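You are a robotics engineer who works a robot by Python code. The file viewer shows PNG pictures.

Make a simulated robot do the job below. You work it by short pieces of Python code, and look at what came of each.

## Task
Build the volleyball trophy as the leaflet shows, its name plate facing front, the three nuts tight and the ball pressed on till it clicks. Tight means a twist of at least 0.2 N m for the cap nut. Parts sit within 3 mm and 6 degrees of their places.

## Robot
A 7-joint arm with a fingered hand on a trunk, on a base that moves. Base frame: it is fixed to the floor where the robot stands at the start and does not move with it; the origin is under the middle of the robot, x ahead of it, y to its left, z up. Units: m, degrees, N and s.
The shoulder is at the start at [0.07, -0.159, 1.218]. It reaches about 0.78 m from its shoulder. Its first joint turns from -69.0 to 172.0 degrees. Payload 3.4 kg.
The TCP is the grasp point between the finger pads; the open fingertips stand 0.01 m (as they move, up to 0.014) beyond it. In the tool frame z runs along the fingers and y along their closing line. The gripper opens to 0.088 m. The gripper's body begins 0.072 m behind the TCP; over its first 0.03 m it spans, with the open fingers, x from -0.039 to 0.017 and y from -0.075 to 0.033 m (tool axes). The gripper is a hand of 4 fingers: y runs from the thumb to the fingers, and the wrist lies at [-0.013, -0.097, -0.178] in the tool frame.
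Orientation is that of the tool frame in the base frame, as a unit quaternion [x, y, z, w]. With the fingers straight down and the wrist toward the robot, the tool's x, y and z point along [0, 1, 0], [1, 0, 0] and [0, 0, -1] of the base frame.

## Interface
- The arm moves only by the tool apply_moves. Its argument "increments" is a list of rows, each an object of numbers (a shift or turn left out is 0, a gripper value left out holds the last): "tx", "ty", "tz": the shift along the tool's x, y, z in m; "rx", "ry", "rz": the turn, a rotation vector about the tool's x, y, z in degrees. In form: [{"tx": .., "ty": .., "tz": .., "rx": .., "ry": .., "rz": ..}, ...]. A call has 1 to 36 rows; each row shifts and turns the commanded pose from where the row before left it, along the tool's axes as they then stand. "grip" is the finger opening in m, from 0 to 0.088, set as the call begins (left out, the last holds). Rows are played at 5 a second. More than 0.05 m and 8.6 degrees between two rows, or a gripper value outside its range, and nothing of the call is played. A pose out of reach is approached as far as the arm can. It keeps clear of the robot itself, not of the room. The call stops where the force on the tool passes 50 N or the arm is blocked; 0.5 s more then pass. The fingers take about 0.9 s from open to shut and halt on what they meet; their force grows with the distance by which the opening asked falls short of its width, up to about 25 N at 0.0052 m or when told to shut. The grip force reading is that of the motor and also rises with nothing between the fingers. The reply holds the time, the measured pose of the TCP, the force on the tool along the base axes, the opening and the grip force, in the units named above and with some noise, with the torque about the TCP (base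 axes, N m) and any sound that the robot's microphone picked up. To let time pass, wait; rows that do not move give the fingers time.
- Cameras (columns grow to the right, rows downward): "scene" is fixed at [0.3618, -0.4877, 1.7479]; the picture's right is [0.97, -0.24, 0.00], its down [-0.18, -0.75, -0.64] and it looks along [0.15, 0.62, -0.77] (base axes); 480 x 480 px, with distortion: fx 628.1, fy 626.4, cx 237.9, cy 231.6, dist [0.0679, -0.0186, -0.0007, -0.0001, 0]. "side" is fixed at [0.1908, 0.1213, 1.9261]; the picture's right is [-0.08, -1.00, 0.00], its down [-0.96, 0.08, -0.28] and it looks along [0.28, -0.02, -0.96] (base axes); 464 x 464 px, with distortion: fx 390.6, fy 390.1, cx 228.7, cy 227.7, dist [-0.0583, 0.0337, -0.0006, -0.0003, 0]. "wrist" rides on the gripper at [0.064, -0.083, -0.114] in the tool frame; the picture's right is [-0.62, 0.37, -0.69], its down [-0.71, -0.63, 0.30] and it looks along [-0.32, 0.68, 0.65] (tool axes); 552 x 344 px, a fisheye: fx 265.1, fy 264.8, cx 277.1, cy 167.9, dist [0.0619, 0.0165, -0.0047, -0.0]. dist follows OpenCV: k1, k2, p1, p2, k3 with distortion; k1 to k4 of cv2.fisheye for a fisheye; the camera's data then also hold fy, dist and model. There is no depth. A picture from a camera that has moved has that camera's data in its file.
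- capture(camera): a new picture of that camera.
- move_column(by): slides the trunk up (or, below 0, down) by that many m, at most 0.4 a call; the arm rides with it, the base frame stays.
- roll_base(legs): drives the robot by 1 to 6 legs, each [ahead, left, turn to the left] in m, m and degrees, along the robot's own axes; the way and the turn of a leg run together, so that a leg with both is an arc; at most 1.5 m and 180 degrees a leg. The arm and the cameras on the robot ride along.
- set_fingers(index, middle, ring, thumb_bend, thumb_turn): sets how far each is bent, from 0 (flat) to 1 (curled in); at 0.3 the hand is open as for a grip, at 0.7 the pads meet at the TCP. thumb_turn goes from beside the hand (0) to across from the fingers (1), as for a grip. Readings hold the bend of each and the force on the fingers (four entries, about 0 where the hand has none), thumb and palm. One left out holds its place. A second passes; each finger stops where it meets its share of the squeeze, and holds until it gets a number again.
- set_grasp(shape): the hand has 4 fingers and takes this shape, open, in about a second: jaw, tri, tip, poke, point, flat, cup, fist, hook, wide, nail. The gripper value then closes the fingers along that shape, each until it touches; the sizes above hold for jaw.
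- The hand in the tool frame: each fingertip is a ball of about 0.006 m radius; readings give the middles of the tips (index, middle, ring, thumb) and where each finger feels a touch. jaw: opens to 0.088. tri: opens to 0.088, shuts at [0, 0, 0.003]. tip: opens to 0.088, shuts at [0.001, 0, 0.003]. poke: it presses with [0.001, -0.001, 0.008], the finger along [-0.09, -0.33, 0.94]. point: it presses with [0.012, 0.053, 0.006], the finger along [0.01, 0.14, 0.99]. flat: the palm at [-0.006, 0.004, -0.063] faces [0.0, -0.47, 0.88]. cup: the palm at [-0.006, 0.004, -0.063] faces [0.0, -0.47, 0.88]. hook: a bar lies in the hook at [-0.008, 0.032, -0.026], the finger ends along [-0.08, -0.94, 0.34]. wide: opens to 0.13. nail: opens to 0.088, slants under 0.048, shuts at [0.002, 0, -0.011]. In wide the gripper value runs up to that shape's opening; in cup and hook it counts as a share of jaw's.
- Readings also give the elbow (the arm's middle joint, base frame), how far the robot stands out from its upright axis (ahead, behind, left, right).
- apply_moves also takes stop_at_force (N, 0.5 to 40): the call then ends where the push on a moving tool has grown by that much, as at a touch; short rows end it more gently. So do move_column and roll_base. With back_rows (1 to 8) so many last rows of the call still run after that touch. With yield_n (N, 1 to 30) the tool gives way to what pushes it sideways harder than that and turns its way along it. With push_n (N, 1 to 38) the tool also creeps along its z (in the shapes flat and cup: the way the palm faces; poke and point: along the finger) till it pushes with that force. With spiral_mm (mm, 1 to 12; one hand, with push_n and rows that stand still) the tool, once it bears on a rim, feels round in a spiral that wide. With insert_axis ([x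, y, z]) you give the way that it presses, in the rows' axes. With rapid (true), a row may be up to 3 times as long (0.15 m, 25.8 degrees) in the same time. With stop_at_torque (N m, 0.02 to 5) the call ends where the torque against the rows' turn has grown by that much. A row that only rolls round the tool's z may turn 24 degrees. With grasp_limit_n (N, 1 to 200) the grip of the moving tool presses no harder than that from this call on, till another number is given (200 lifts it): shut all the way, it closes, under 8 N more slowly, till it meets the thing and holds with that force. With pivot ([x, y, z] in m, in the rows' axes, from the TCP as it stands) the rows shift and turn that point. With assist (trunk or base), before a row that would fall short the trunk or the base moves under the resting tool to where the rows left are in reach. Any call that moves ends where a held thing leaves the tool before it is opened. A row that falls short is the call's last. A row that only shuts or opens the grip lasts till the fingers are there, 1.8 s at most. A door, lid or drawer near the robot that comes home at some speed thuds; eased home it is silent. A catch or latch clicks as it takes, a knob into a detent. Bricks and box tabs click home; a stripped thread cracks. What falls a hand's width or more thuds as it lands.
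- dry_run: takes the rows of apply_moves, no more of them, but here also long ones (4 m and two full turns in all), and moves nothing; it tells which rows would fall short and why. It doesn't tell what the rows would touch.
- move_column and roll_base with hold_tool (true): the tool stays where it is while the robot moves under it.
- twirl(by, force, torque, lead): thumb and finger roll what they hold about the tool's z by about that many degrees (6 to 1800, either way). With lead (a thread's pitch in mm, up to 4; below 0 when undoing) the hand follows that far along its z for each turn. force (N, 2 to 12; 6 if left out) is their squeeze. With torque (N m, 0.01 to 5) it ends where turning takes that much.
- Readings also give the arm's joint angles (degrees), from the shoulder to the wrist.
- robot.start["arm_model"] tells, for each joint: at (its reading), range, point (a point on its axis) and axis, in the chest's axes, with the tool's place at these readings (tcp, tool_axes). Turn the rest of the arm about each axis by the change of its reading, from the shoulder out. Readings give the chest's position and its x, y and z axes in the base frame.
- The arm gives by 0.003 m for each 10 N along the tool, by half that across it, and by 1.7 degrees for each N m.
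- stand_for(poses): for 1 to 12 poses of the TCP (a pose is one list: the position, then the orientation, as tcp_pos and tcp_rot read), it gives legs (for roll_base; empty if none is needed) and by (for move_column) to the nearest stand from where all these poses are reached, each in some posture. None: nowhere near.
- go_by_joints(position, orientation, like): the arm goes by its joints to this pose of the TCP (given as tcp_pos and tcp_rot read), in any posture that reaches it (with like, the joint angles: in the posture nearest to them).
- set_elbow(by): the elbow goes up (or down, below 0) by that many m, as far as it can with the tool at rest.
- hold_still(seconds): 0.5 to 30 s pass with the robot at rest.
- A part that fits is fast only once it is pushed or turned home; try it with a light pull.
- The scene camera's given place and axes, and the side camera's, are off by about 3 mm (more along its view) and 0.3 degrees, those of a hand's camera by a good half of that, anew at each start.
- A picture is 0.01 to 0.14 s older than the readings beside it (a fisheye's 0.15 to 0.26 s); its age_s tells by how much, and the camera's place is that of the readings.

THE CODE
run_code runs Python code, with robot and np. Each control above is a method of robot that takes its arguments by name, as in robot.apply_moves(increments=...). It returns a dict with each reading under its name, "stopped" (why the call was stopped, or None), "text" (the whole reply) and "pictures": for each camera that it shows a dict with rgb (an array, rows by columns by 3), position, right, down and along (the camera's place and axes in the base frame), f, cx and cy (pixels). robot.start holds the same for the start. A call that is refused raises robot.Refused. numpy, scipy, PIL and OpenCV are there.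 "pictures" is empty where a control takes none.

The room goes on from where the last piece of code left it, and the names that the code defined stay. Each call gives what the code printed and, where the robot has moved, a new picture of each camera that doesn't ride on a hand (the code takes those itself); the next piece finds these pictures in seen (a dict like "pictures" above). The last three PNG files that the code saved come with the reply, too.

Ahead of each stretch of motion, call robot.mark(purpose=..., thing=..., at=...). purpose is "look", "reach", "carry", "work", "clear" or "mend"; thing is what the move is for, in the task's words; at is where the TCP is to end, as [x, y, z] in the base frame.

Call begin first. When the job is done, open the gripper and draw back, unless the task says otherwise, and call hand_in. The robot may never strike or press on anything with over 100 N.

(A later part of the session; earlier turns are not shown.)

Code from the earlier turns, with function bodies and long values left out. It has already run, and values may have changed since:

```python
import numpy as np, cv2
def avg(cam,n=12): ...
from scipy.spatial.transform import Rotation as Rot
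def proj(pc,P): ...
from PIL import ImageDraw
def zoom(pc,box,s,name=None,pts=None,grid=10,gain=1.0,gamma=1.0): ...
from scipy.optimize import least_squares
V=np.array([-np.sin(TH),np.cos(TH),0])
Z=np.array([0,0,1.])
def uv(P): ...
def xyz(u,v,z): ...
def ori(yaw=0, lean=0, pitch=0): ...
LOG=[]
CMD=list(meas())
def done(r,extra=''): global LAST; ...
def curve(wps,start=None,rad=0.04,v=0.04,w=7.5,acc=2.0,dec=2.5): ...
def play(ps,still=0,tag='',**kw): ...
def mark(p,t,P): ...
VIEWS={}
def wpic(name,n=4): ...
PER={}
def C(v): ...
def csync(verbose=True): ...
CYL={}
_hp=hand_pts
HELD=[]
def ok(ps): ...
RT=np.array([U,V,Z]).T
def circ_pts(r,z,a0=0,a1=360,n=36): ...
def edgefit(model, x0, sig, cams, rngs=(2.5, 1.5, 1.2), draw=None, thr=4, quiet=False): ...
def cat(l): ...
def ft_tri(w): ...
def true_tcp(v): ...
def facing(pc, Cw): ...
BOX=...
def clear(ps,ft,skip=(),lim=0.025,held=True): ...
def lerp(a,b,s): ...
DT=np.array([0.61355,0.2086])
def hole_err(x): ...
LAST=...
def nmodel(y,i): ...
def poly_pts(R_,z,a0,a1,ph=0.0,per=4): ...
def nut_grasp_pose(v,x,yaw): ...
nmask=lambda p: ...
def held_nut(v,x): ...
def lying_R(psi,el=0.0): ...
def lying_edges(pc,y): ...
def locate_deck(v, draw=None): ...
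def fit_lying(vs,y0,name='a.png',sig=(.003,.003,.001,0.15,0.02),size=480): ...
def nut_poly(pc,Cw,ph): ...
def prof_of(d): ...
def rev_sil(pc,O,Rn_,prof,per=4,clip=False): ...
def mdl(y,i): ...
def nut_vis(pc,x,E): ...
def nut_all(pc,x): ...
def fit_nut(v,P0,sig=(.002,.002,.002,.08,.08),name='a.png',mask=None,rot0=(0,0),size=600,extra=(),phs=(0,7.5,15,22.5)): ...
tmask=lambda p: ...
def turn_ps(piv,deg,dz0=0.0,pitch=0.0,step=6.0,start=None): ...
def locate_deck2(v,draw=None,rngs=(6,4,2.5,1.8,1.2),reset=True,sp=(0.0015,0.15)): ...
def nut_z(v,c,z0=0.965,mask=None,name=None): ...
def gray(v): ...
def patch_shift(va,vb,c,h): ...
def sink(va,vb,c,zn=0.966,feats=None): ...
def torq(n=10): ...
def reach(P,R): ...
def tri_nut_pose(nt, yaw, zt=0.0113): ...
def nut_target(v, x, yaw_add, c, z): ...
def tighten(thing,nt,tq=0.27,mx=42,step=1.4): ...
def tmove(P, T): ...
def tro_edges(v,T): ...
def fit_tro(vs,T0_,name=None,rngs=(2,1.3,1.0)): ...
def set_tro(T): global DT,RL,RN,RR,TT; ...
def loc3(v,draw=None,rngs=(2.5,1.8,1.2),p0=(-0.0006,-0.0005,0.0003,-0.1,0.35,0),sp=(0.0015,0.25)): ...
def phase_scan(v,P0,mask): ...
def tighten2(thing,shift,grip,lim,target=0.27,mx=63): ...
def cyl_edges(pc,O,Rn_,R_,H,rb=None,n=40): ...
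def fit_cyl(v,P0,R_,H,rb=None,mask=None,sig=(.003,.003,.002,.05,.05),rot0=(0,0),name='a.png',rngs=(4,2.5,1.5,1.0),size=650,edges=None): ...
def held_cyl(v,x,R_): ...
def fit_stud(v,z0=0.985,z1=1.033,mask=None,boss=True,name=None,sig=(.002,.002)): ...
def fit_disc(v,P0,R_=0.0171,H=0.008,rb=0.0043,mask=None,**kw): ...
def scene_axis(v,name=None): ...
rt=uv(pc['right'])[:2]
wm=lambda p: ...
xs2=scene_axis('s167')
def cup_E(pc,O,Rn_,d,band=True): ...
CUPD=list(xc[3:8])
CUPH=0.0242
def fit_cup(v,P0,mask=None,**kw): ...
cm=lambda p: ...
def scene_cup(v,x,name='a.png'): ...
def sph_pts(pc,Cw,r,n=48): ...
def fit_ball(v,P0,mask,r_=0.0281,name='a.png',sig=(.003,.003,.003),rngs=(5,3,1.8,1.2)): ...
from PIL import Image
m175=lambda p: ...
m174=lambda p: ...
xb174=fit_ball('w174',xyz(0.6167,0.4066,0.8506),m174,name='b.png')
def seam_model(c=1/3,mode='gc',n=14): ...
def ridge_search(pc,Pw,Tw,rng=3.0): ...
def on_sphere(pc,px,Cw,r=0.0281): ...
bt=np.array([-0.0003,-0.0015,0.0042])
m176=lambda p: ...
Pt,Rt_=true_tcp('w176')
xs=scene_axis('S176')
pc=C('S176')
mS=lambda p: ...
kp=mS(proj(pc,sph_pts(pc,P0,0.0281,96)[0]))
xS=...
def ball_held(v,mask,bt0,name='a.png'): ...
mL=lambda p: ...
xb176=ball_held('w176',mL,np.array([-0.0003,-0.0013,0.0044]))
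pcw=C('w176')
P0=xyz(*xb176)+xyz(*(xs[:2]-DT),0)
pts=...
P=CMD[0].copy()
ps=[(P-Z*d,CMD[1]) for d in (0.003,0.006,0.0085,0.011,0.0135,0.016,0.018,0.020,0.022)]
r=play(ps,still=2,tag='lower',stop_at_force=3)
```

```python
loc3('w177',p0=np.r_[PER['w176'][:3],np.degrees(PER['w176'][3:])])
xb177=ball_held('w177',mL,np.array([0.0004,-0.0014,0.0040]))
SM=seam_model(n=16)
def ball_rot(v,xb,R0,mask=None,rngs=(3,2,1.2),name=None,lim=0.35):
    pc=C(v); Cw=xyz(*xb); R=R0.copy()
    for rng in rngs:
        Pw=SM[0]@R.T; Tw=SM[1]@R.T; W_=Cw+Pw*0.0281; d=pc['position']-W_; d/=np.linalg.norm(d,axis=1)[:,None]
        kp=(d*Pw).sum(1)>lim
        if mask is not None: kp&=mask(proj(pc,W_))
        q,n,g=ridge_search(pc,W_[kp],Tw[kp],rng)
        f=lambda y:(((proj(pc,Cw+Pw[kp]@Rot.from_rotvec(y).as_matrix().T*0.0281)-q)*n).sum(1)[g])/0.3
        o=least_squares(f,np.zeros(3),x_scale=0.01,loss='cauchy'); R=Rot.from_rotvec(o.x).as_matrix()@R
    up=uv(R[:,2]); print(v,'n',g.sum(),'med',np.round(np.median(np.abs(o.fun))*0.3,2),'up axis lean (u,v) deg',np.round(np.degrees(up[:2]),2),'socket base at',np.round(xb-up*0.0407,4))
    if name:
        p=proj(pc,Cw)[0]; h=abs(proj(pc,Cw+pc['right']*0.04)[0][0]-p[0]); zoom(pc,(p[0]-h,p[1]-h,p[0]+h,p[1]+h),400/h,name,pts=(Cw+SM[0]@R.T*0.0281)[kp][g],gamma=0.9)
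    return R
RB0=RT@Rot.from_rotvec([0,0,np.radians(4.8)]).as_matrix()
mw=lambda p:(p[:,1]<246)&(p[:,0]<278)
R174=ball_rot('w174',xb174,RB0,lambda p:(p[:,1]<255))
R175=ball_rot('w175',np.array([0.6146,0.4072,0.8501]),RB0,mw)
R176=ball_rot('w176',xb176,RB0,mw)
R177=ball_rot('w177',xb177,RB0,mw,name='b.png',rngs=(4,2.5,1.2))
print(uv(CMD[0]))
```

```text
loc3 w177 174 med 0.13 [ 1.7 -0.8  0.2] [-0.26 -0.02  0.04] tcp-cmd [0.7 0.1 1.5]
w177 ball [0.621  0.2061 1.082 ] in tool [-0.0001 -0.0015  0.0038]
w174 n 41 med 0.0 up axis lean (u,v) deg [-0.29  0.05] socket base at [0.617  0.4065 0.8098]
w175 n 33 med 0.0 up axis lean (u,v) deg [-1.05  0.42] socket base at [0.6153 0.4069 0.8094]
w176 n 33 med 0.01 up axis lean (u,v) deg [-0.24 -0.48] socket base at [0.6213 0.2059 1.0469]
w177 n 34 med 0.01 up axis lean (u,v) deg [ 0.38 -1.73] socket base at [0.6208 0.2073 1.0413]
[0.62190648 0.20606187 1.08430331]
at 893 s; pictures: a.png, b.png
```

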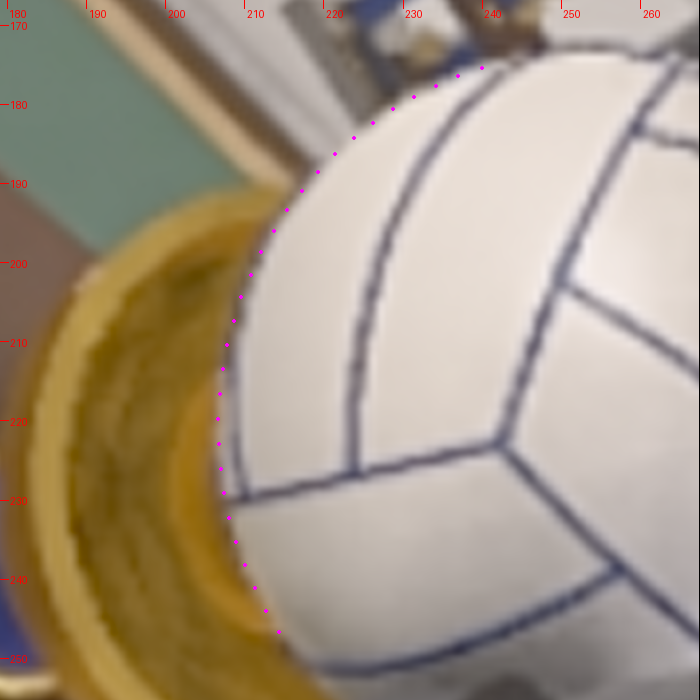

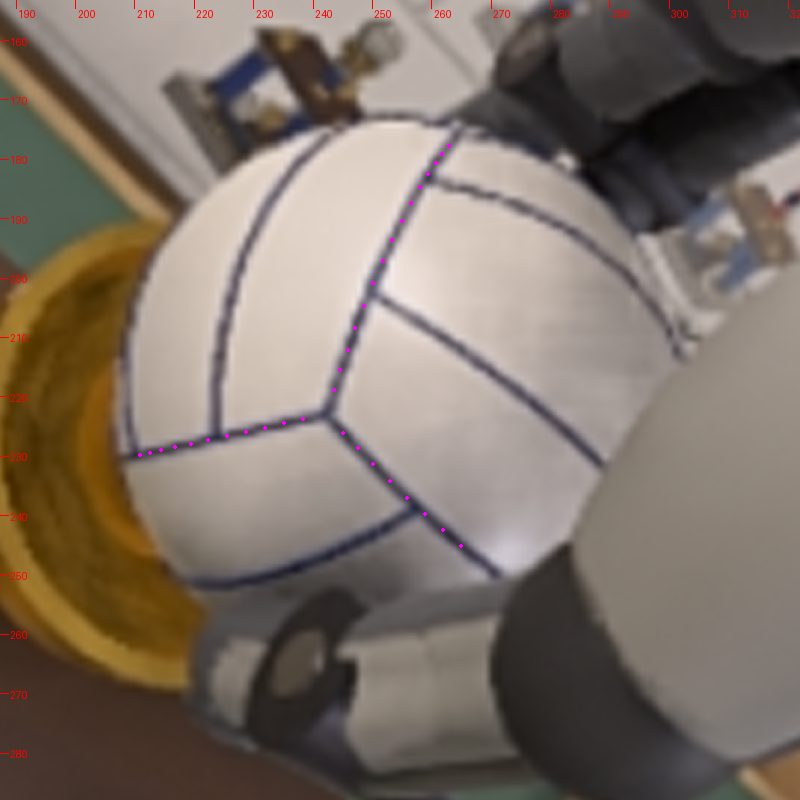

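```python
def cup_rim(v,name=None,zr=1.042,mask=None):
    pc=C(v); E=cat([circ_pts(0.02804,0,0,360,90),circ_pts(0.0248,0,0,360,90)])
    bl=proj(pc,true_tcp(v)[0]+true_tcp(v)[1]@np.array([0,-0.0015,0.004]))[0]
    p=proj(pc,E[0]@RT.T+xyz(*DT,zr)); kp=(np.linalg.norm(p-bl,axis=1)>52)&(p[:,0]<212)
    x,sd=edgefit(lambda x,i:(E[0][kp]@RT.T+xyz(*x),E[1][kp]@RT.T),[DT[0]+0.0008,DT[1]-0.0006,zr],(.003,.003,.002),[pc],rngs=(1.8,1.3,1.0),draw=(name,700) if name else None,quiet=True)
    print(v,'cup rim',np.round(x,4),np.round(sd*1000,2)); return x
c176=cup_rim('w176'); c177=cup_rim('w177','a.png')
for v in ('w171','w172','w173'):
    if v in VIEWS:
        pcx=C(v); E=cat([circ_pts(0.02804,0,0,360,90),circ_pts(0.0248,0,0,360,90)])
        print(v,np.round(uv(VIEWS[v]['cmd'][0]),4))
def sock(v,xb,R,name=None):
    pc=C(v); O=xyz(*xb)-R[:,2]*0.0407; az=facing(pc,O)
    E=circ_pts(1,0,az-52,az+52,20)
    x,sd=edgefit(lambda x,i:(E[0]@RT.T*x[2]+xyz(x[0],x[1],uv(O)[2]),E[1]@RT.T),[*uv(O)[:2],0.0125],(.002,.002,.0002),[pc],rngs=(1.8,1.3,1.0),draw=(name,700) if name else None,quiet=True,thr=2)
    print(v,'socket',np.round(x,4),'from seams',np.round(uv(O),4),np.round(sd*1000,2)); return x
s175=sock('w175',np.array([0.6146,0.4072,0.8501]),R175); s176=sock('w176',xb176,R176); s177=sock('w177',xb177,R177,'b.png')
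pc=C('S177'); g=pc['rgbf']
np.set_printoptions(linewidth=220)
for y in range(106,118): print(y,np.round(g[y,221:245,0]).astype(int))
pc6=VIEWS['S176']
print()
for y in range(104,118): print(y,np.round(pc6['rgbf'][y,221:245,0]).astype(int))
```

```text
w176 cup rim [0.6213 0.2062 1.0435] [0.18 0.12 0.51]
w177 cup rim [0.6212 0.2065 1.0435] [0.3  0.19 0.77]
w171 [ 0.4521 -0.189   0.8498]
w172 [0.6222 0.2061 1.0688]
w173 [0.6213 0.2062 1.0401]
w175 socket [0.6148 0.4059 0.0125] from seams [0.6153 0.4069 0.8094] [0.32 0.33 0.2 ]
w176 socket [0.6207 0.2066 0.0125] from seams [0.6213 0.2059 1.0469] [0.25 0.24 0.2 ]
w177 socket [0.62   0.2073 0.0128] from seams [0.6208 0.2073 1.0413] [0.46 0.31 0.46]
106 [ 97  88  80  92 114 110  97  98  96 106 110 112 110 110 104 100 101 110 126 150 160 167 147 116]
107 [ 88  80  81  99 122 120 107 101  98  95  94  93  92  92  91  94 101 116 144 181 193 202 194 164]
108 [ 82  82  90 107 126 128 118 110 107 103 100  98  98  97  98 104 111 124 160 210 222 229 223 208]
109 [ 84  89 102 115 129 132 127 120 114 111 107 107 107 105 106 112 120 130 177 236 244 244 239 232]
110 [ 84  94 110 121 132 136 135 132 125 120 116 115 116 114 115 119 126 152 206 249 253 252 246 242]
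111 [ 82  96 113 126 141 146 141 138 134 130 126 125 126 125 123 126 151 205 245 254 254 254 251 245]
112 [ 97 103 118 132 152 169 167 157 145 138 130 128 127 126 131 156 206 248 255 253 252 253 251 234]
113 [160 133 125 134 154 177 197 204 184 152 119 110 105 108 145 198 230 253 255 252 253 252 236 193]
114 [222 200 168 148 154 173 193 212 210 168 107  76  65  81 138 195 220 244 255 252 244 231 186 143]
115 [184 219 224 202 173 166 180 202 208 186 140  94  70  91 148 193 213 233 241 227 192 169 138 133]
116 [106 145 212 221 190 163 163 180 189 179 152 118  89 100 150 184 195 186 173 147 134 135 132 140]
117 [ 82  90 122 133 136 137 124 124 135 136 130 120 106 107 124 128 126 120 114 108 114 126 132 138]

104 [105 101 102 109 118 111 105 107 113 110 111 112 112 110 105 106 109 111 113 106 102 100 100 106]
105 [104 100  93  99 122 118 110 108 109 109 110 110 110 109 106 106 111 118 124 125 121 117 109 102]
106 [102  90  82  95 124 123 117 113 112 114 116 117 117 114 110 111 114 122 140 156 159 166 149 119]
107 [ 92  81  84  99 122 125 122 121 120 119 117 118 117 115 115 115 115 133 173 191 196 204 195 165]
108 [ 87  86  94 106 120 127 124 121 122 118 116 116 116 115 114 116 131 175 216 221 223 230 224 208]
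109 [ 87  95 106 115 123 134 133 128 126 122 116 116 117 112 122 159 191 230 245 242 243 245 239 232]
110 [ 87 103 118 128 137 151 163 170 170 158 127 114 115 108 156 223 245 252 252 251 252 252 248 242]
111 [ 86 106 127 138 150 168 190 210 223 210 137  87  82  92 169 243 254 252 251 252 253 254 252 246]
112 [ 98 107 130 147 162 182 205 228 242 222 136  77  68  88 168 242 252 250 250 250 251 253 253 244]
113 [161 134 131 146 166 187 211 232 242 205 120  77  72  90 168 239 250 250 250 252 253 252 244 226]
114 [224 201 171 155 164 187 213 233 241 199 126  84  77 104 178 240 250 251 253 253 248 238 207 193]
115 [186 226 229 200 177 184 204 228 242 227 187 139 122 149 210 245 250 249 247 234 207 194 166 157]
116 [115 172 224 221 203 196 195 211 225 226 210 184 164 172 211 230 231 213 187 152 144 154 140 141]
117 [ 85 101 128 136 156 175 174 169 167 165 163 155 141 144 156 146 138 130 120 109 116 129 131 137]
at 893 s; pictures: a.png, b.png
```

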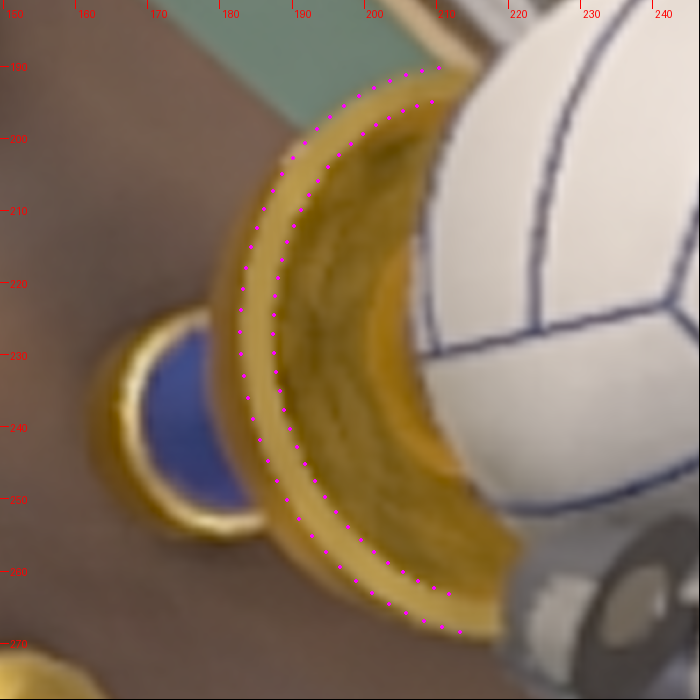

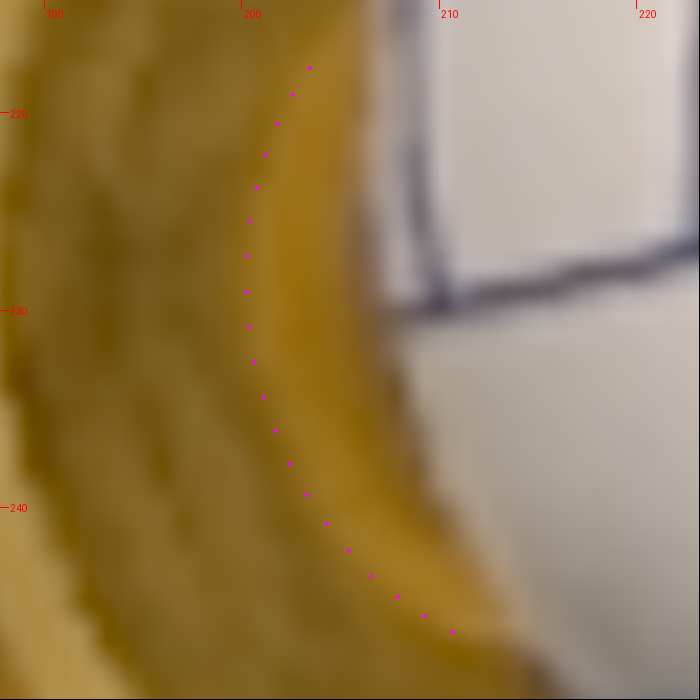

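```python
def chk(v,prev,R0,btp=np.array([0.0,-0.0015,0.004])):
    wpic(v,6); loc3(v,p0=np.r_[PER[prev][:3],np.degrees(PER[prev][3:])])
    xb=ball_held(v,mL,btp,None); R=ball_rot(v,xb,R0,mw,rngs=(4,2.5,1.2)); c=cup_rim(v); s=sock(v,xb,R)
    VIEWS['S'+v[1:]]=avg('scene',10)
    a=zoom(C(v),(150,160,310,300),5,grid=20,gamma=0.8); b=zoom(C('S'+v[1:]),(205,64,261,134),10,grid=10,gamma=0.9)
    im=Image.new('RGB',(1360,700)); im.paste(a,(0,0)); im.paste(b,(800,0)); im.save('a.png')
    return xb,R
r=play([(xyz(0.6226,0.2051,1.0846),CMD[1])],still=3,tag='centre',stop_at_force=3)
print(r['fingertips'])
xb178,R178=chk('w178','w177',R177)
```

```text
centre t 893.5 uvz [0.6227 0.2063 1.0849] err mm [0.1 1.2 0.3] deg [ 0.1  -0.03 -0.  ] F [ 0.2  0.5 -0.7] T [-0.04, 0.01, -0.02] w 0.0468 ff 5.7 [2.6, 3.3, 0.1, 0.0, 6.1, 0.0] q [133.3, 33.6, 56.5, 108.6, -94.9, -60.0, 74.8] stop None ['mean force: [0.28, 0.26, -0.3]', 'touch: [[0.0067, 0.025, 0.0028], [-0.0061, 0.0254, 0.0032], -, [0.0008, -0.0302, 0.002]]', "joints allow a turn about the tool's z of: [130.0, -150.0]"]
[[0.0077, 0.0288, 0.0027], [-0.0066, 0.0264, 0.004], [-0.0207, -0.0027, -0.0553], [0.0001, -0.0332, 0.0014]]
loc3 w178 171 med 0.11 [ 2.4 -0.7  0.5] [-0.3  -0.23 -0.  ] tcp-cmd [ 0.4 -0.1  0.9]
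w178 ball [0.6215 0.2049 1.0815] in tool [-0.     -0.0015  0.004 ]
w178 n 34 med 0.05 up axis lean (u,v) deg [ 0.16 -1.79] socket base at [0.6214 0.2062 1.0409]
w178 cup rim [0.6214 0.2063 1.0432] [0.25 0.15 0.63]
w178 socket [0.6204 0.2064 0.0126] from seams [0.6214 0.2062 1.0409] [0.22 0.17 0.21]
at 894 s; pictures: scene, side, a.png
```

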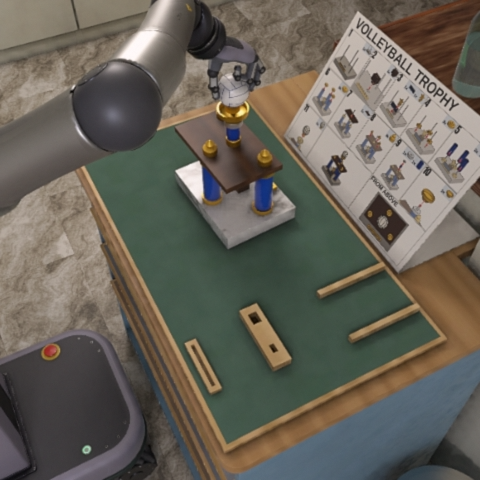

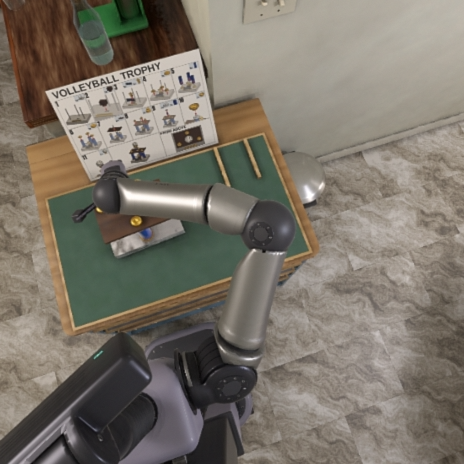

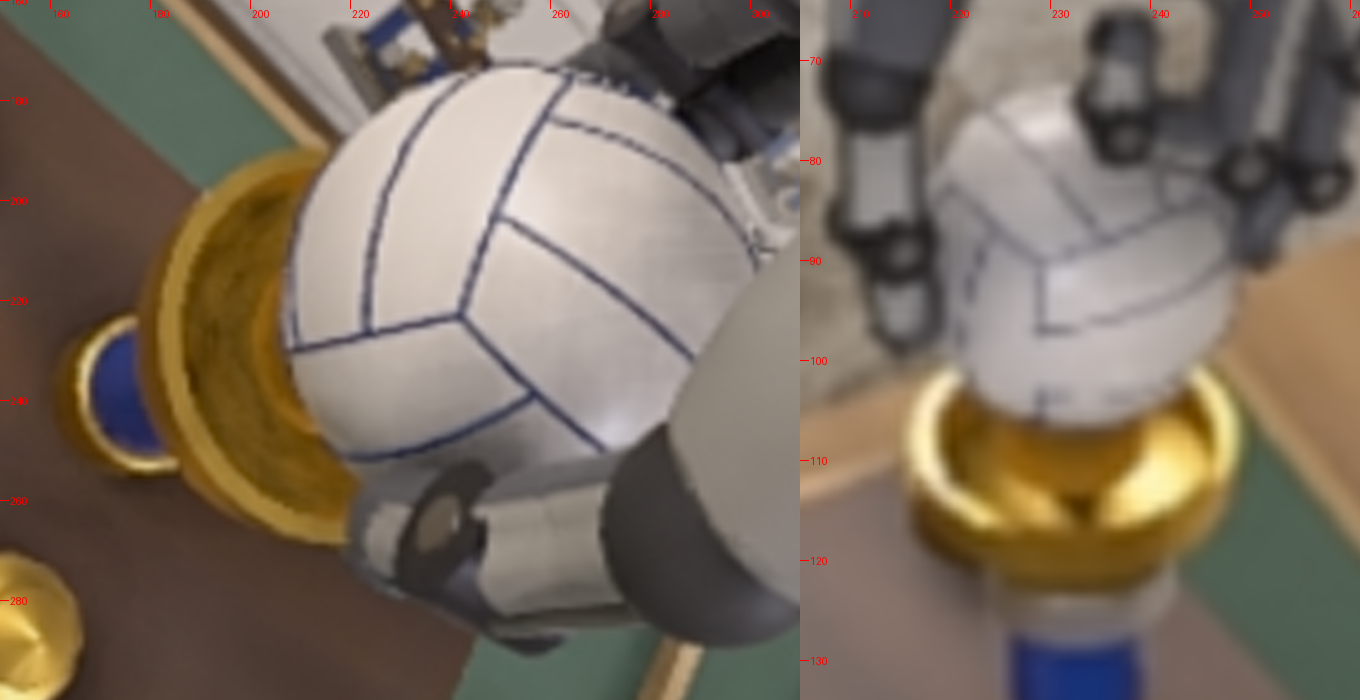

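```python
P=CMD[0].copy()
ps=[(P-Z*d+V*min(d,0.01)*0.06,CMD[1]) for d in (0.0015,0.003,0.0045,0.006,0.008,0.010,0.012,0.014)]
print(ok(ps))
r=play(ps,still=2,tag='lower',stop_at_force=4)
print(r['fingertips'])
if r['stopped']: csync()
xb179,R179=chk('w179','w178',R178)
```

```text
(True, 'every row is in reach')
lower t 896.0 uvz [0.6227 0.2058 1.0739] err mm [0.1 0.1 3.3] deg [ 0.1  -0.03 -0.  ] F [ 1.  -1.5  1.5] T [0.0, 0.0, 0.06] w 0.0427 ff 6.3 [2.4, 3.7, 0.1, 0.0, 5.8, 0.0] q [132.6, 33.3, 55.5, 109.1, -96.2, -58.9, 76.1] stop stopped in row 10: the force on the tool changed by as much as was asked; the commanded pose now lies on the row's line, as far along as the tool got ['mean force: [0.93, -1.54, 4.51]', 'touch: [[0.0081, 0.0247, 0.0032], [-0.0047, 0.0253, 0.0074], -, [0.0009, -0.0303, 0.0026]]', "joints allow a turn about the tool's z of: [140.0, -160.0]", 'heard: snap', "stopped in row 10: the force on the tool changed by as much as was asked; the commanded pose now lies on the row's line, as far along as the tool got"]
[[0.0075, 0.0257, 0.0027], [-0.0069, 0.026, 0.0034], [-0.0207, -0.0027, -0.0553], [0.0014, -0.0307, 0.0029]]
csync [ 0.  -0.1 -0.2] [ 0.06 -0.18  0.07] 0.0013 20
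loc3 w179 164 med 0.11 [ 1.8 -0.8  0.2] [-0.32 -0.28  0.16] tcp-cmd [ 0.8 -0.9  1.2]
w179 ball [0.622  0.2053 1.0708] in tool [ 0.0004 -0.0014  0.0041]
w179 n 34 med 0.02 up axis lean (u,v) deg [ 0.12 -0.12] socket base at [0.6219 0.2054 1.0301]
w179 cup rim [0.6214 0.2059 1.043 ] [0.32 0.2  0.77]
w179 socket [0.6227 0.2049 0.0125] from seams [0.6219 0.2054 1.0301] [0.23 0.2  0.2 ]
at 896 s; pictures: scene, side, a.png
```

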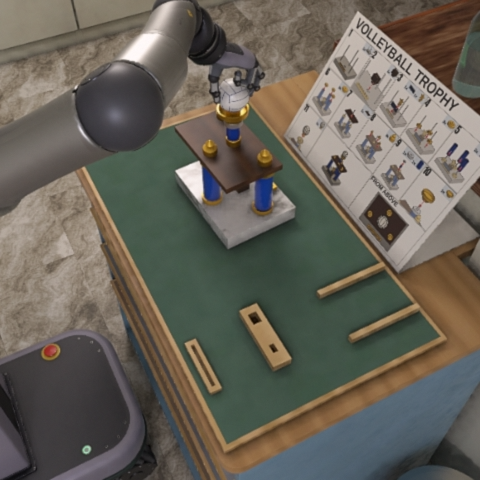

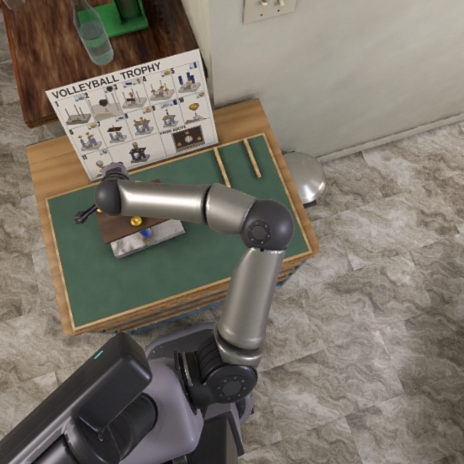

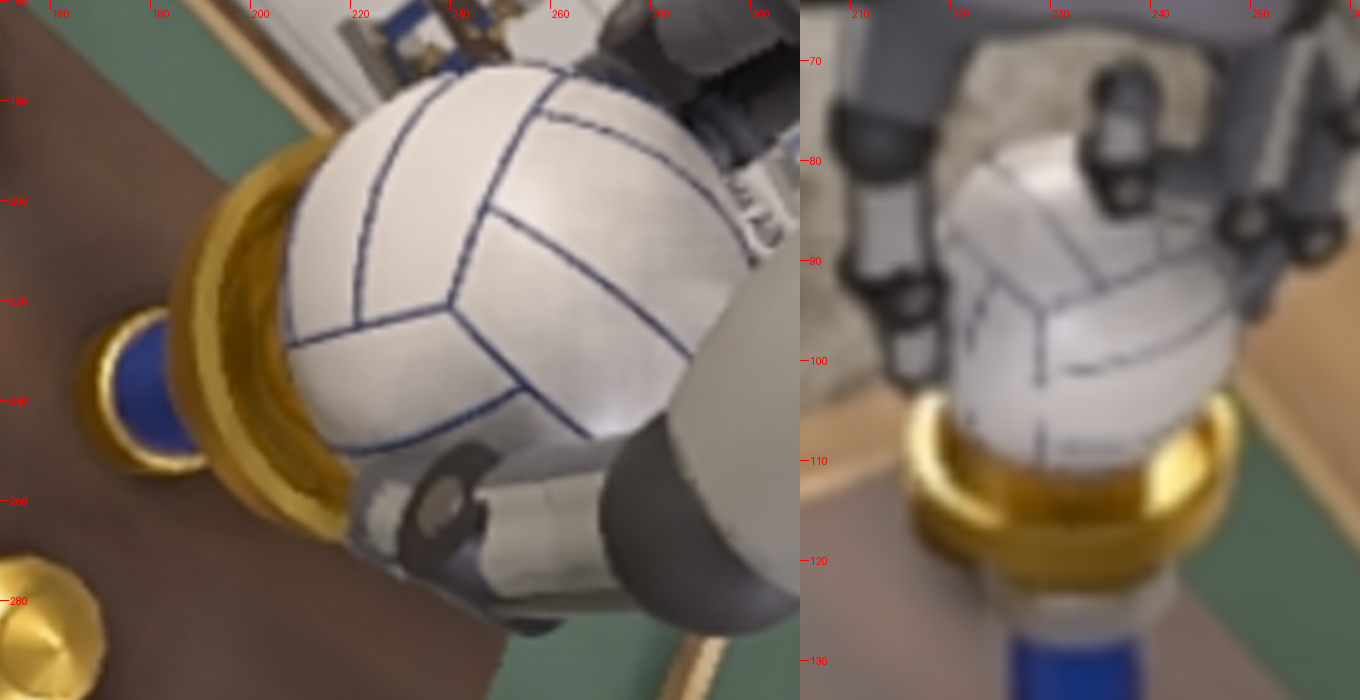

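```python
for i,r_ in enumerate(LOG):
    h=[l for l in r_['text'].split('\n') if 'heard' in l]
    if h: print(i,r_['time'],np.round(uv(np.array(r_['tcp_pos'])),3),h)
print(LAST['text'])
```

```text
5 13.8 [0.553 0.01  0.997] ['heard: thud']
280 896.0 [0.623 0.206 1.074] ['heard: snap']
time: 896.0
tcp_pos: [0.5574, 0.3455, 1.0739]
tcp_rot: [0.619, 0.786, 0.0, 0.0]
contact_force: [1.3, -1.2, 1.5]
mean force: [0.93, -1.54, 4.51]
ft_torque: [0.0, 0.0, 0.06]
gripper_width: 0.0427
finger_force: 6.3
shape: tri
bend: [0.51, 0.52, 1.0, 0.5, 0.99]
finger forces: [2.4, 3.7, 0.1, 0.0, 5.8, 0.0]
fingertips: [[0.0075, 0.0257, 0.0027], [-0.0069, 0.026, 0.0034], [-0.0207, -0.0027, -0.0553], [0.0014, -0.0307, 0.0029]]
touch: [[0.0081, 0.0247, 0.0032], [-0.0047, 0.0253, 0.0074], -, [0.0009, -0.0303, 0.0026]]
joint angles: [132.6, 33.3, 55.5, 109.1, -96.2, -58.9, 76.1]
elbow: [0.3638, 0.0456, 1.3234]
joints allow a turn about the tool's z of: [140.0, -160.0]
trunk travel left (down, up): [-0.791, 0.049]
robot x, y, heading: [0.0397, 0.2692, 13.5]
stands out: [0.577, 0.251, 0.257, 0.366]
chest position: [0.0402, 0.2657, 1.1678]
chest axes: [[0.9719, 0.2354, -0.0006], [-0.2354, 0.9719, 0.0012], [0.0009, -0.001, 1.0]]
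heard: snap
stopped in row 10: the force on the tool changed by as much as was asked; the commanded pose now lies on the row's line, as far along as the tool got
at 896 s; pictures: none, as the robot has not moved
```

```python
P=CMD[0].copy()
mark('work','ball',P+Z*0.003)
ps=[(P+Z*d,CMD[1]) for d in (0.0008,0.0015,0.0022,0.0028,0.0034)]
r=play(ps,still=3,tag='pull',stop_at_force=3.5)
print(r['fingertips'])
if r['stopped']: csync()
xb180,R180=chk('w180','w179',R179)
```

```text
pull t 897.7 uvz [0.6239 0.2053 1.0756] err mm [ 1.2 -0.4 -1.5] deg [0.01 0.09 0.02] F [-0.6 -1.5 -1.6] T [0.0, -0.02, 0.04] w 0.0426 ff 6.1 [1.9, 3.2, 0.0, 0.1, 6.1, 0.1] q [132.7, 33.3, 55.5, 109.0, -96.2, -58.8, 76.0] stop stopped in row 6: the force on the tool changed by as much as was asked; the commanded pose now lies on the row's line, as far along as the tool got ['touch: [[0.0067, 0.0251, 0.0038], [-0.005, 0.0241, 0.0065], -, [0.001, -0.0293, 0.0017]]', "joints allow a turn about the tool's z of: [140.0, -160.0]", "stopped in row 6: the force on the tool changed by as much as was asked; the commanded pose now lies on the row's line, as far along as the tool got"]
[[0.0075, 0.0257, 0.0027], [-0.0069, 0.0255, 0.0036], [-0.0207, -0.0027, -0.0553], [0.0014, -0.0326, 0.0021]]
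csync [-0.9  0.4 -0.5] [-0.03  0.16  0.04] 0.0016 20
loc3 w180 166 med 0.11 [ 1.7 -0.5  1.1] [-0.25 -0.24  0.1 ] tcp-cmd [ 0.  -0.7  0.2]
w180 ball [0.622  0.2053 1.0713] in tool [ 0.0006 -0.0019  0.0046]
w180 n 33 med 0.03 up axis lean (u,v) deg [-0.31  0.11] socket base at [0.6222 0.2052 1.0306]
w180 cup rim [0.6212 0.206  1.0434] [0.25 0.15 0.62]
w180 socket [0.6223 0.2047 0.0125] from seams [0.6222 0.2052 1.0306] [0.23 0.19 0.2 ]
at 898 s; pictures: scene, side, a.png
```

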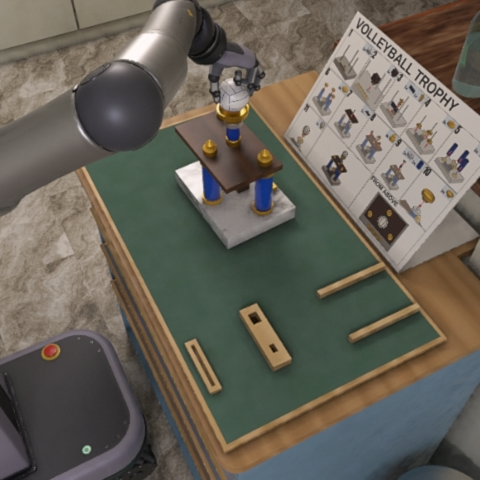

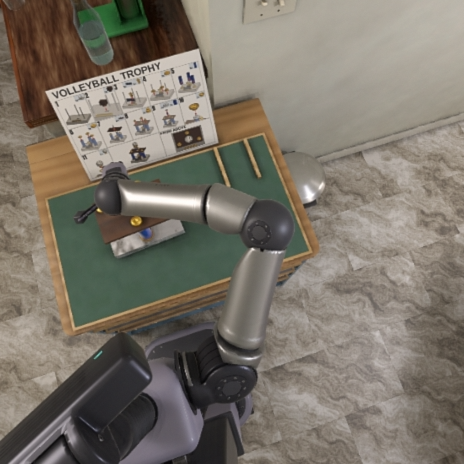

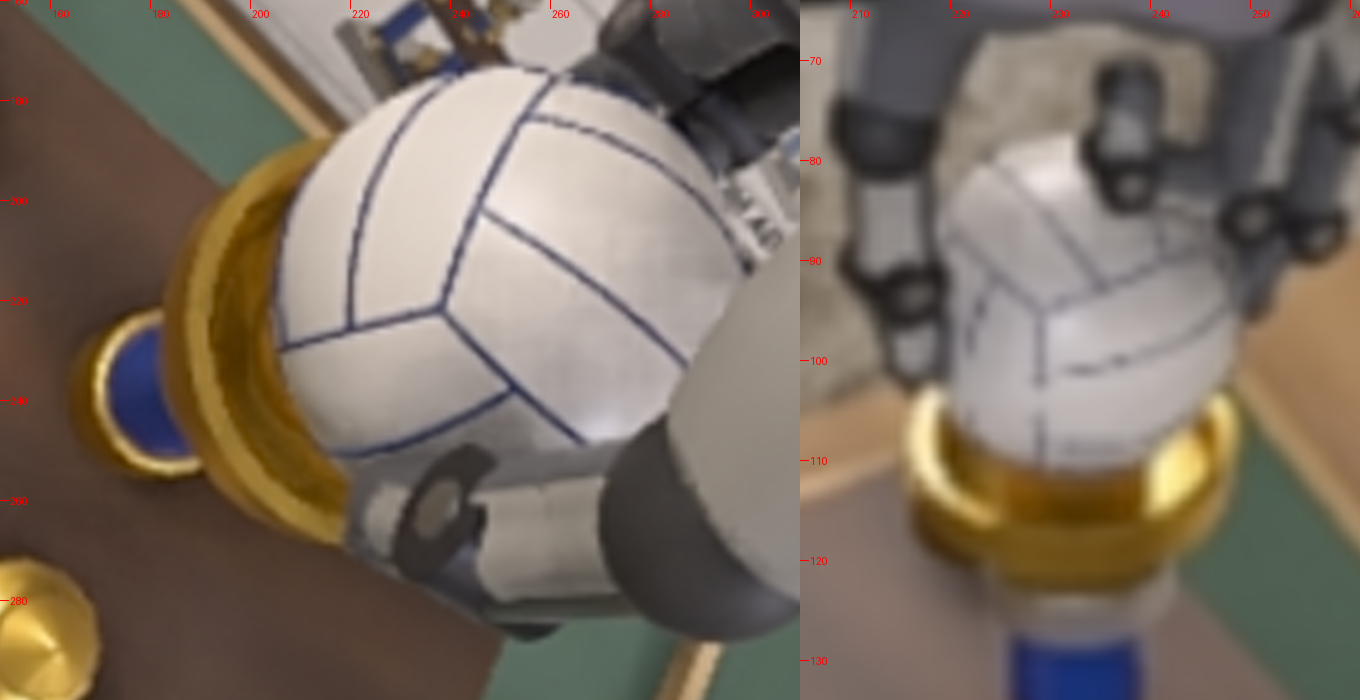

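```python
try: print('ball shift in scene px',patch_shift('S179','S180',(232,100),8))
except Exception as e: print(e)
HELD[:]=[]
CYL.pop('ball',None)
END=(xyz(0.47,0.16,1.15),ori(0))
wps=[(xyz(0.6228,0.2057,1.145),ori(0)),END]
ps=curve(wps,rad=0.03,v=0.03,acc=3,dec=3)
Cn,rr,lb=_hp(ft_tri(0.076)); Bc=xyz(0.6215,0.2057,1.0705)
dense=[lerp(a,b,s) for a,b in zip([tuple(CMD)]+ps[:-1],ps) for s in (0.25,0.5,0.75,1)]
dm=min((np.linalg.norm(Cn@R.T+P-Bc,axis=1)-rr-0.0281).min() for P,R in dense)
g_=ok(ps); print(len(ps),g_,'ball clearance',dm,clear(ps,ft_tri(0.076)))
if g_[0] and dm>0.004:
    mark('clear','ball',END[0])
    r=done(robot.apply_moves(increments=[dict(tx=0.0)],grip=0.076),'open'); print(r['fingertips'])
    if not r['stopped'] and r['gripper_width']>0.07:
        r=play(ps,still=2,tag='back')
        wpic('w181',6); VIEWS['S181']=avg('scene',12); VIEWS['D181']=avg('side',12)
        zoom(C('w181'),(0,0,552,344),2.2,'a.png',grid=0,gamma=0.8)
        zoom(C('S181'),(165,60,310,255),5,'b.png',grid=0,gamma=0.85)
        zoom(C('D181'),(75,150,205,270),7,'c.png',grid=0,gamma=0.85)
```

```text
ball shift in scene px (array([ 0.     , -0.03125]), np.float32(2.3880265))
11 (True, 'every row is in reach') ball clearance 0.007541330941824187 {}
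open t 899.0 uvz [0.6219 0.2066 1.0751] err mm [-2.   1.3 -0.5] deg [-0.07  0.09 -0.09] F [ 0.3  0.7 -0.1] T [-0.01, -0.01, 0.0] w 0.0772 ff 0.1 [0.0, 0.0, 0.1, 0.1, 0.1, 0.1] q [132.8, 33.3, 55.5, 109.2, -96.1, -58.9, 76.1] stop None ['mean force: [-0.49, -0.14, -0.88]', "joints allow a turn about the tool's z of: [140.0, -160.0]"]
[[0.0074, 0.0442, 0.0029], [-0.0064, 0.0443, 0.0036], [-0.0201, -0.0066, -0.0469], [-0.0002, -0.0446, 0.0035]]
back t 901.9 uvz [0.468  0.1604 1.1508] err mm [-2.   0.4  0.8] deg [ 0.07 -0.09  0.06] F [ 0.8 -0.4  0.2] T [-0.01, 0.03, -0.04] w 0.0773 ff 0.1 [0.0, 0.0, 0.1, 0.0, 0.0, 0.1] q [152.8, 55.8, 64.7, 137.3, -82.9, -77.3, 77.5] stop None ['mean force: [0.3, 0.38, -0.12]', "joints allow a turn about the tool's z of: [150.0, -230.0]"]
at 902 s; pictures: scene, side, a.png, b.png, c.png
```

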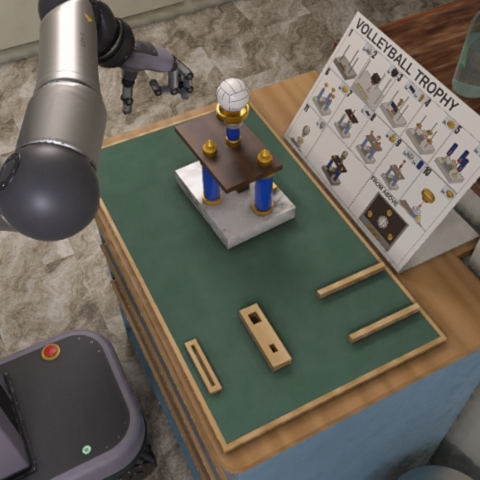

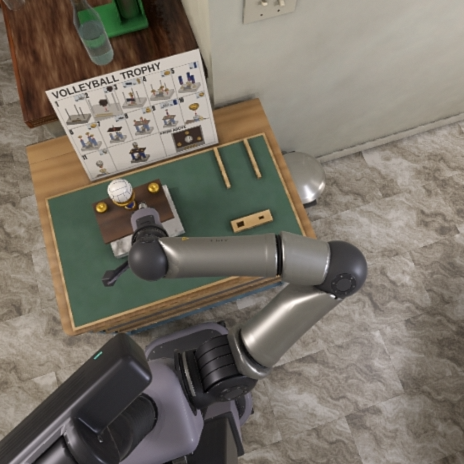

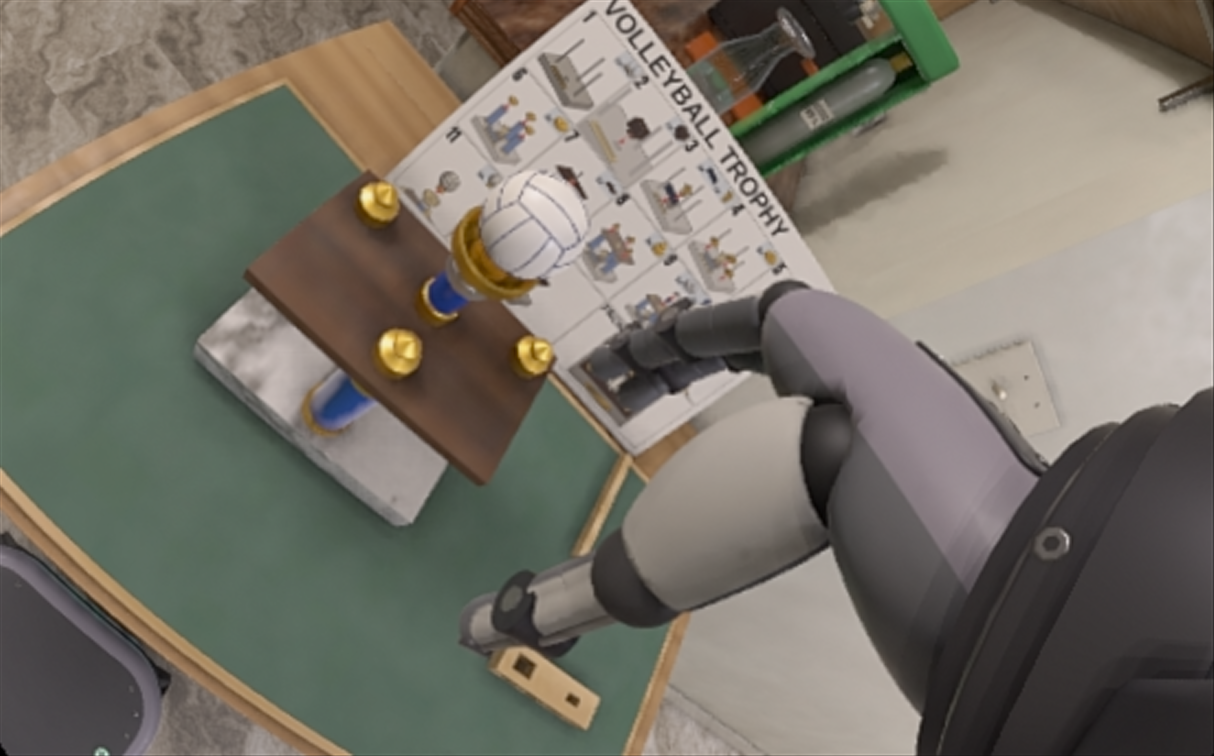

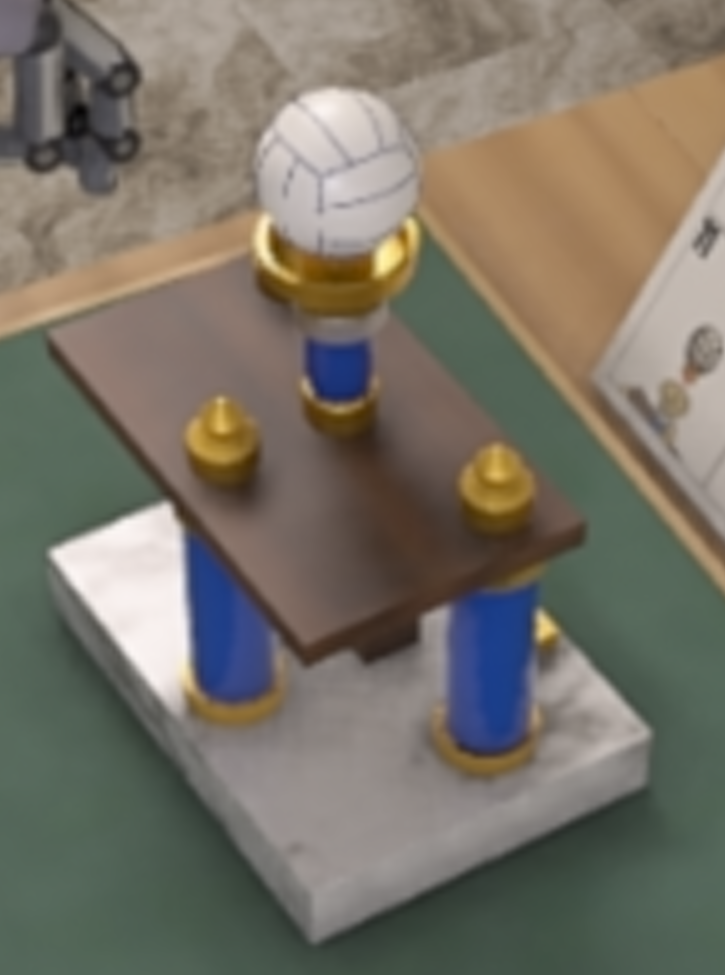

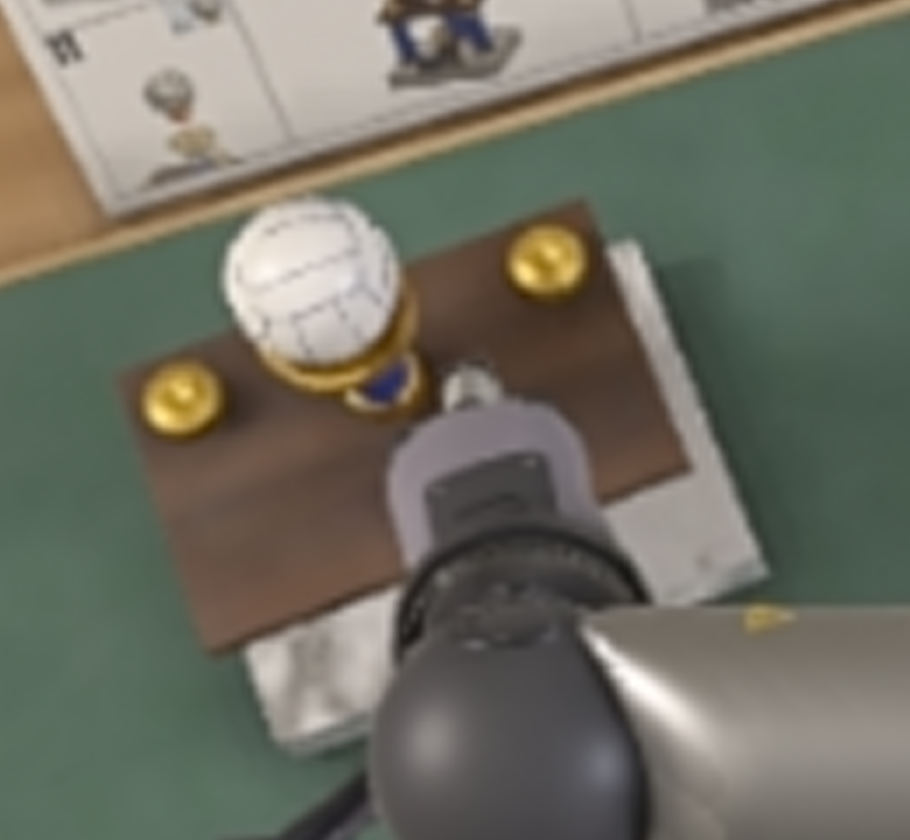

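```python
print('ball shift after release',patch_shift('S179','S181',(232,100),7),'trophy',patch_shift('S176','S181',(228,235),10))
loc3('w181',p0=np.r_[PER['w180'][:3],np.degrees(PER['w180'][3:])]*0.5,rngs=(3,2,1.2))
xbf=fit_ball('w181',xyz(0.6212,0.2058,1.070),lambda p:np.ones(len(p),bool),name=None)
print({k:BOX[k] for k in ('plate','rail','holder','star')})
pl=BOX['plate']; Pp=xyz((pl[0]+pl[1])/2,(pl[2]+pl[3])/2,(pl[4]+pl[5])/2)
cands=[]
for k,pc in VIEWS.items():
    if k.startswith('w') and 'cmd' in pc:
        c=uv(pc['position']); p=proj(pc,Pp)[0]; d=np.linalg.norm(pc['position']-Pp)
        if 0<p[0]<552 and 0<p[1]<344 and (Pp-pc['position'])@pc['along']>0: cands.append((k,np.round(c,3).tolist(),round(d,2),np.round(p).tolist(),pc['reading']['time']))
print([c for c in cands if c[1][0]>uv(Pp)[0]-0.02][:30])
print([ (c[0],c[4]) for c in cands[:40]])
ims=[]
for k in ['w1','w2','w3','w4','w5','w6','w7','w8','w9','w10','w11','w12','w13','w14','w15','w16','w17','w18','w19','w20']:
    if k in VIEWS:
        im=Image.fromarray(VIEWS[k]['rgb']).resize((368,229)); ImageDraw.Draw(im).text((4,4),k,fill=(255,0,0)); ims.append(im)
M=Image.new('RGB',(368*4,229*5))
for i,m in enumerate(ims): M.paste(m,(368*(i%4),229*(i//4)))
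M.save('a.png')
```

```text
ball shift after release (array([ 0.0625 , -0.09375]), np.float32(15.201993)) trophy (array([0., 0.]), np.float32(1.1173342))
loc3 w181 232 med 0.11 [ 2.5 -0.9 -1.9] [-0.1  -0.04  0.07] tcp-cmd [-0.7 -0.5  1.8]
w181 ball [0.6276 0.2052 1.0651] in tool [0.0455 0.1584 0.0868] sd [0.63 0.13 0.57]
{'plate': (np.float64(0.6778345852989437), np.float64(0.6874751158732573), np.float64(0.16986567839728345), np.float64(0.25094739236330577), 0.84, 0.872), 'rail': (np.float64(0.6714306621549201), np.float64(0.6938790390172809), np.float64(0.16346175525325982), np.float64(0.25735131550732937), 0.84, 0.85), 'holder': (0.502, 0.538, -0.155, -0.045, 0.8, 0.826), 'star': (np.float64(0.6261495506888233), np.float64(0.6384061814071356), np.float64(0.18312717414326174), np.float64(0.23064049276917073), 0.86, 0.919)}
[('w39', [0.693, 0.342, 1.116], np.float64(0.29), [164.0, 193.0], 125.4), ('w40', [0.692, 0.341, 0.98], np.float64(0.18), [192.0, 103.0], 132.5), ('w64', [0.681, 0.309, 0.978], np.float64(0.16), [297.0, 343.0], 222.5), ('w78', [0.686, 0.133, 1.125], np.float64(0.28), [140.0, 309.0], 269.0), ('w79', [0.689, 0.135, 1.116], np.float64(0.27), [146.0, 314.0], 270.5), ('w80', [0.69, 0.136, 1.115], np.float64(0.27), [147.0, 313.0], 272.2), ('w81', [0.687, 0.132, 1.115], np.float64(0.27), [143.0, 312.0], 275.7), ('w82', [0.687, 0.133, 1.104], np.float64(0.26), [145.0, 314.0], 278.8), ('w83', [0.686, 0.133, 1.101], np.float64(0.26), [146.0, 316.0], 280.1), ('w84', [0.686, 0.133, 1.101], np.float64(0.26), [146.0, 316.0], 281.8), ('w85', [0.688, 0.134, 1.102], np.float64(0.26), [145.0, 312.0], 282.9), ('w86', [0.687, 0.132, 1.097], np.float64(0.25), [148.0, 315.0], 285.3), ('w87', [0.688, 0.133, 1.096], np.float64(0.25), [148.0, 313.0], 286.9), ('w88', [0.689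, 0.133, 1.097], np.float64(0.25), [152.0, 314.0], 288.7), ('w89', [0.688, 0.135, 1.089], np.float64(0.24), [153.0, 315.0], 290.7), ('w102', [0.708, 0.328, 1.109], np.float64(0.28), [156.0, 186.0], 339.9), ('w103', [0.714, 0.325, 1.103], np.float64(0.27), [152.0, 181.0], 342.5), ('w122', [0.697, 0.218, 1.089], np.float64(0.23), [81.0, 267.0], 581.8), ('w123', [0.697, 0.218, 1.089], np.float64(0.23), [81.0, 268.0], 584.5), ('w124', [0.697, 0.22, 1.09], np.float64(0.23), [83.0, 268.0], 585.6), ('w125', [0.701, 0.216, 1.09], np.float64(0.23), [85.0, 274.0], 586.7), ('w126', [0.699, 0.217, 1.09], np.float64(0.23), [83.0, 271.0], 587.8), ('w127', [0.736, 0.159, 1.089], np.float64(0.24), [131.0, 328.0], 597.5), ('w128', [0.739, 0.134, 1.088], np.float64(0.25), [156.0, 336.0], 604.0), ('w129', [0.736, 0.115, 1.09], np.float64(0.26), [173.0, 338.0], 607.0), ('w130', [0.726, 0.089, 1.093], np.float64(0.27), [194.0, 340.0], 610.6), ('w131', [0.729, 0.092, 1.094], np.float64(0.27), [194.0, 336.0], 619.5), ('w132', [0.734, 0.093, 1.133], np.float64(0.31), [181.0, 324.0], 622.1)]
[('w6', 18.4), ('w7', 21.6), ('w8', 22.8), ('w9', 26.7), ('w10', 29.3), ('w11', 31.4), ('w12', 33.2), ('w13t', 38.2), ('w13', 40.7), ('w14', 43.3), ('w18', 62.6), ('w19', 63.7), ('w20', 65.3), ('w21', 67.3), ('w22', 69.6), ('w25', 83.5), ('w26', 85.4), ('w27', 87.2), ('w28', 89.2), ('w29', 90.3), ('w30', 92.3), ('w31', 98.2), ('w32', 100.9), ('w33', 102.1), ('w34', 104.9), ('w35', 107.3), ('w36', 113.7), ('w39', 125.4), ('w40', 132.5), ('w43', 147.3), ('w44', 154.6), ('w45', 160.8), ('w46', 164.5), ('w47', 166.9), ('w48', 169.5), ('w49', 172.0), ('w50', 175.2), ('w51', 178.0), ('w52', 182.4), ('w53', 184.6)]
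at 902 s; pictures: a.png
```

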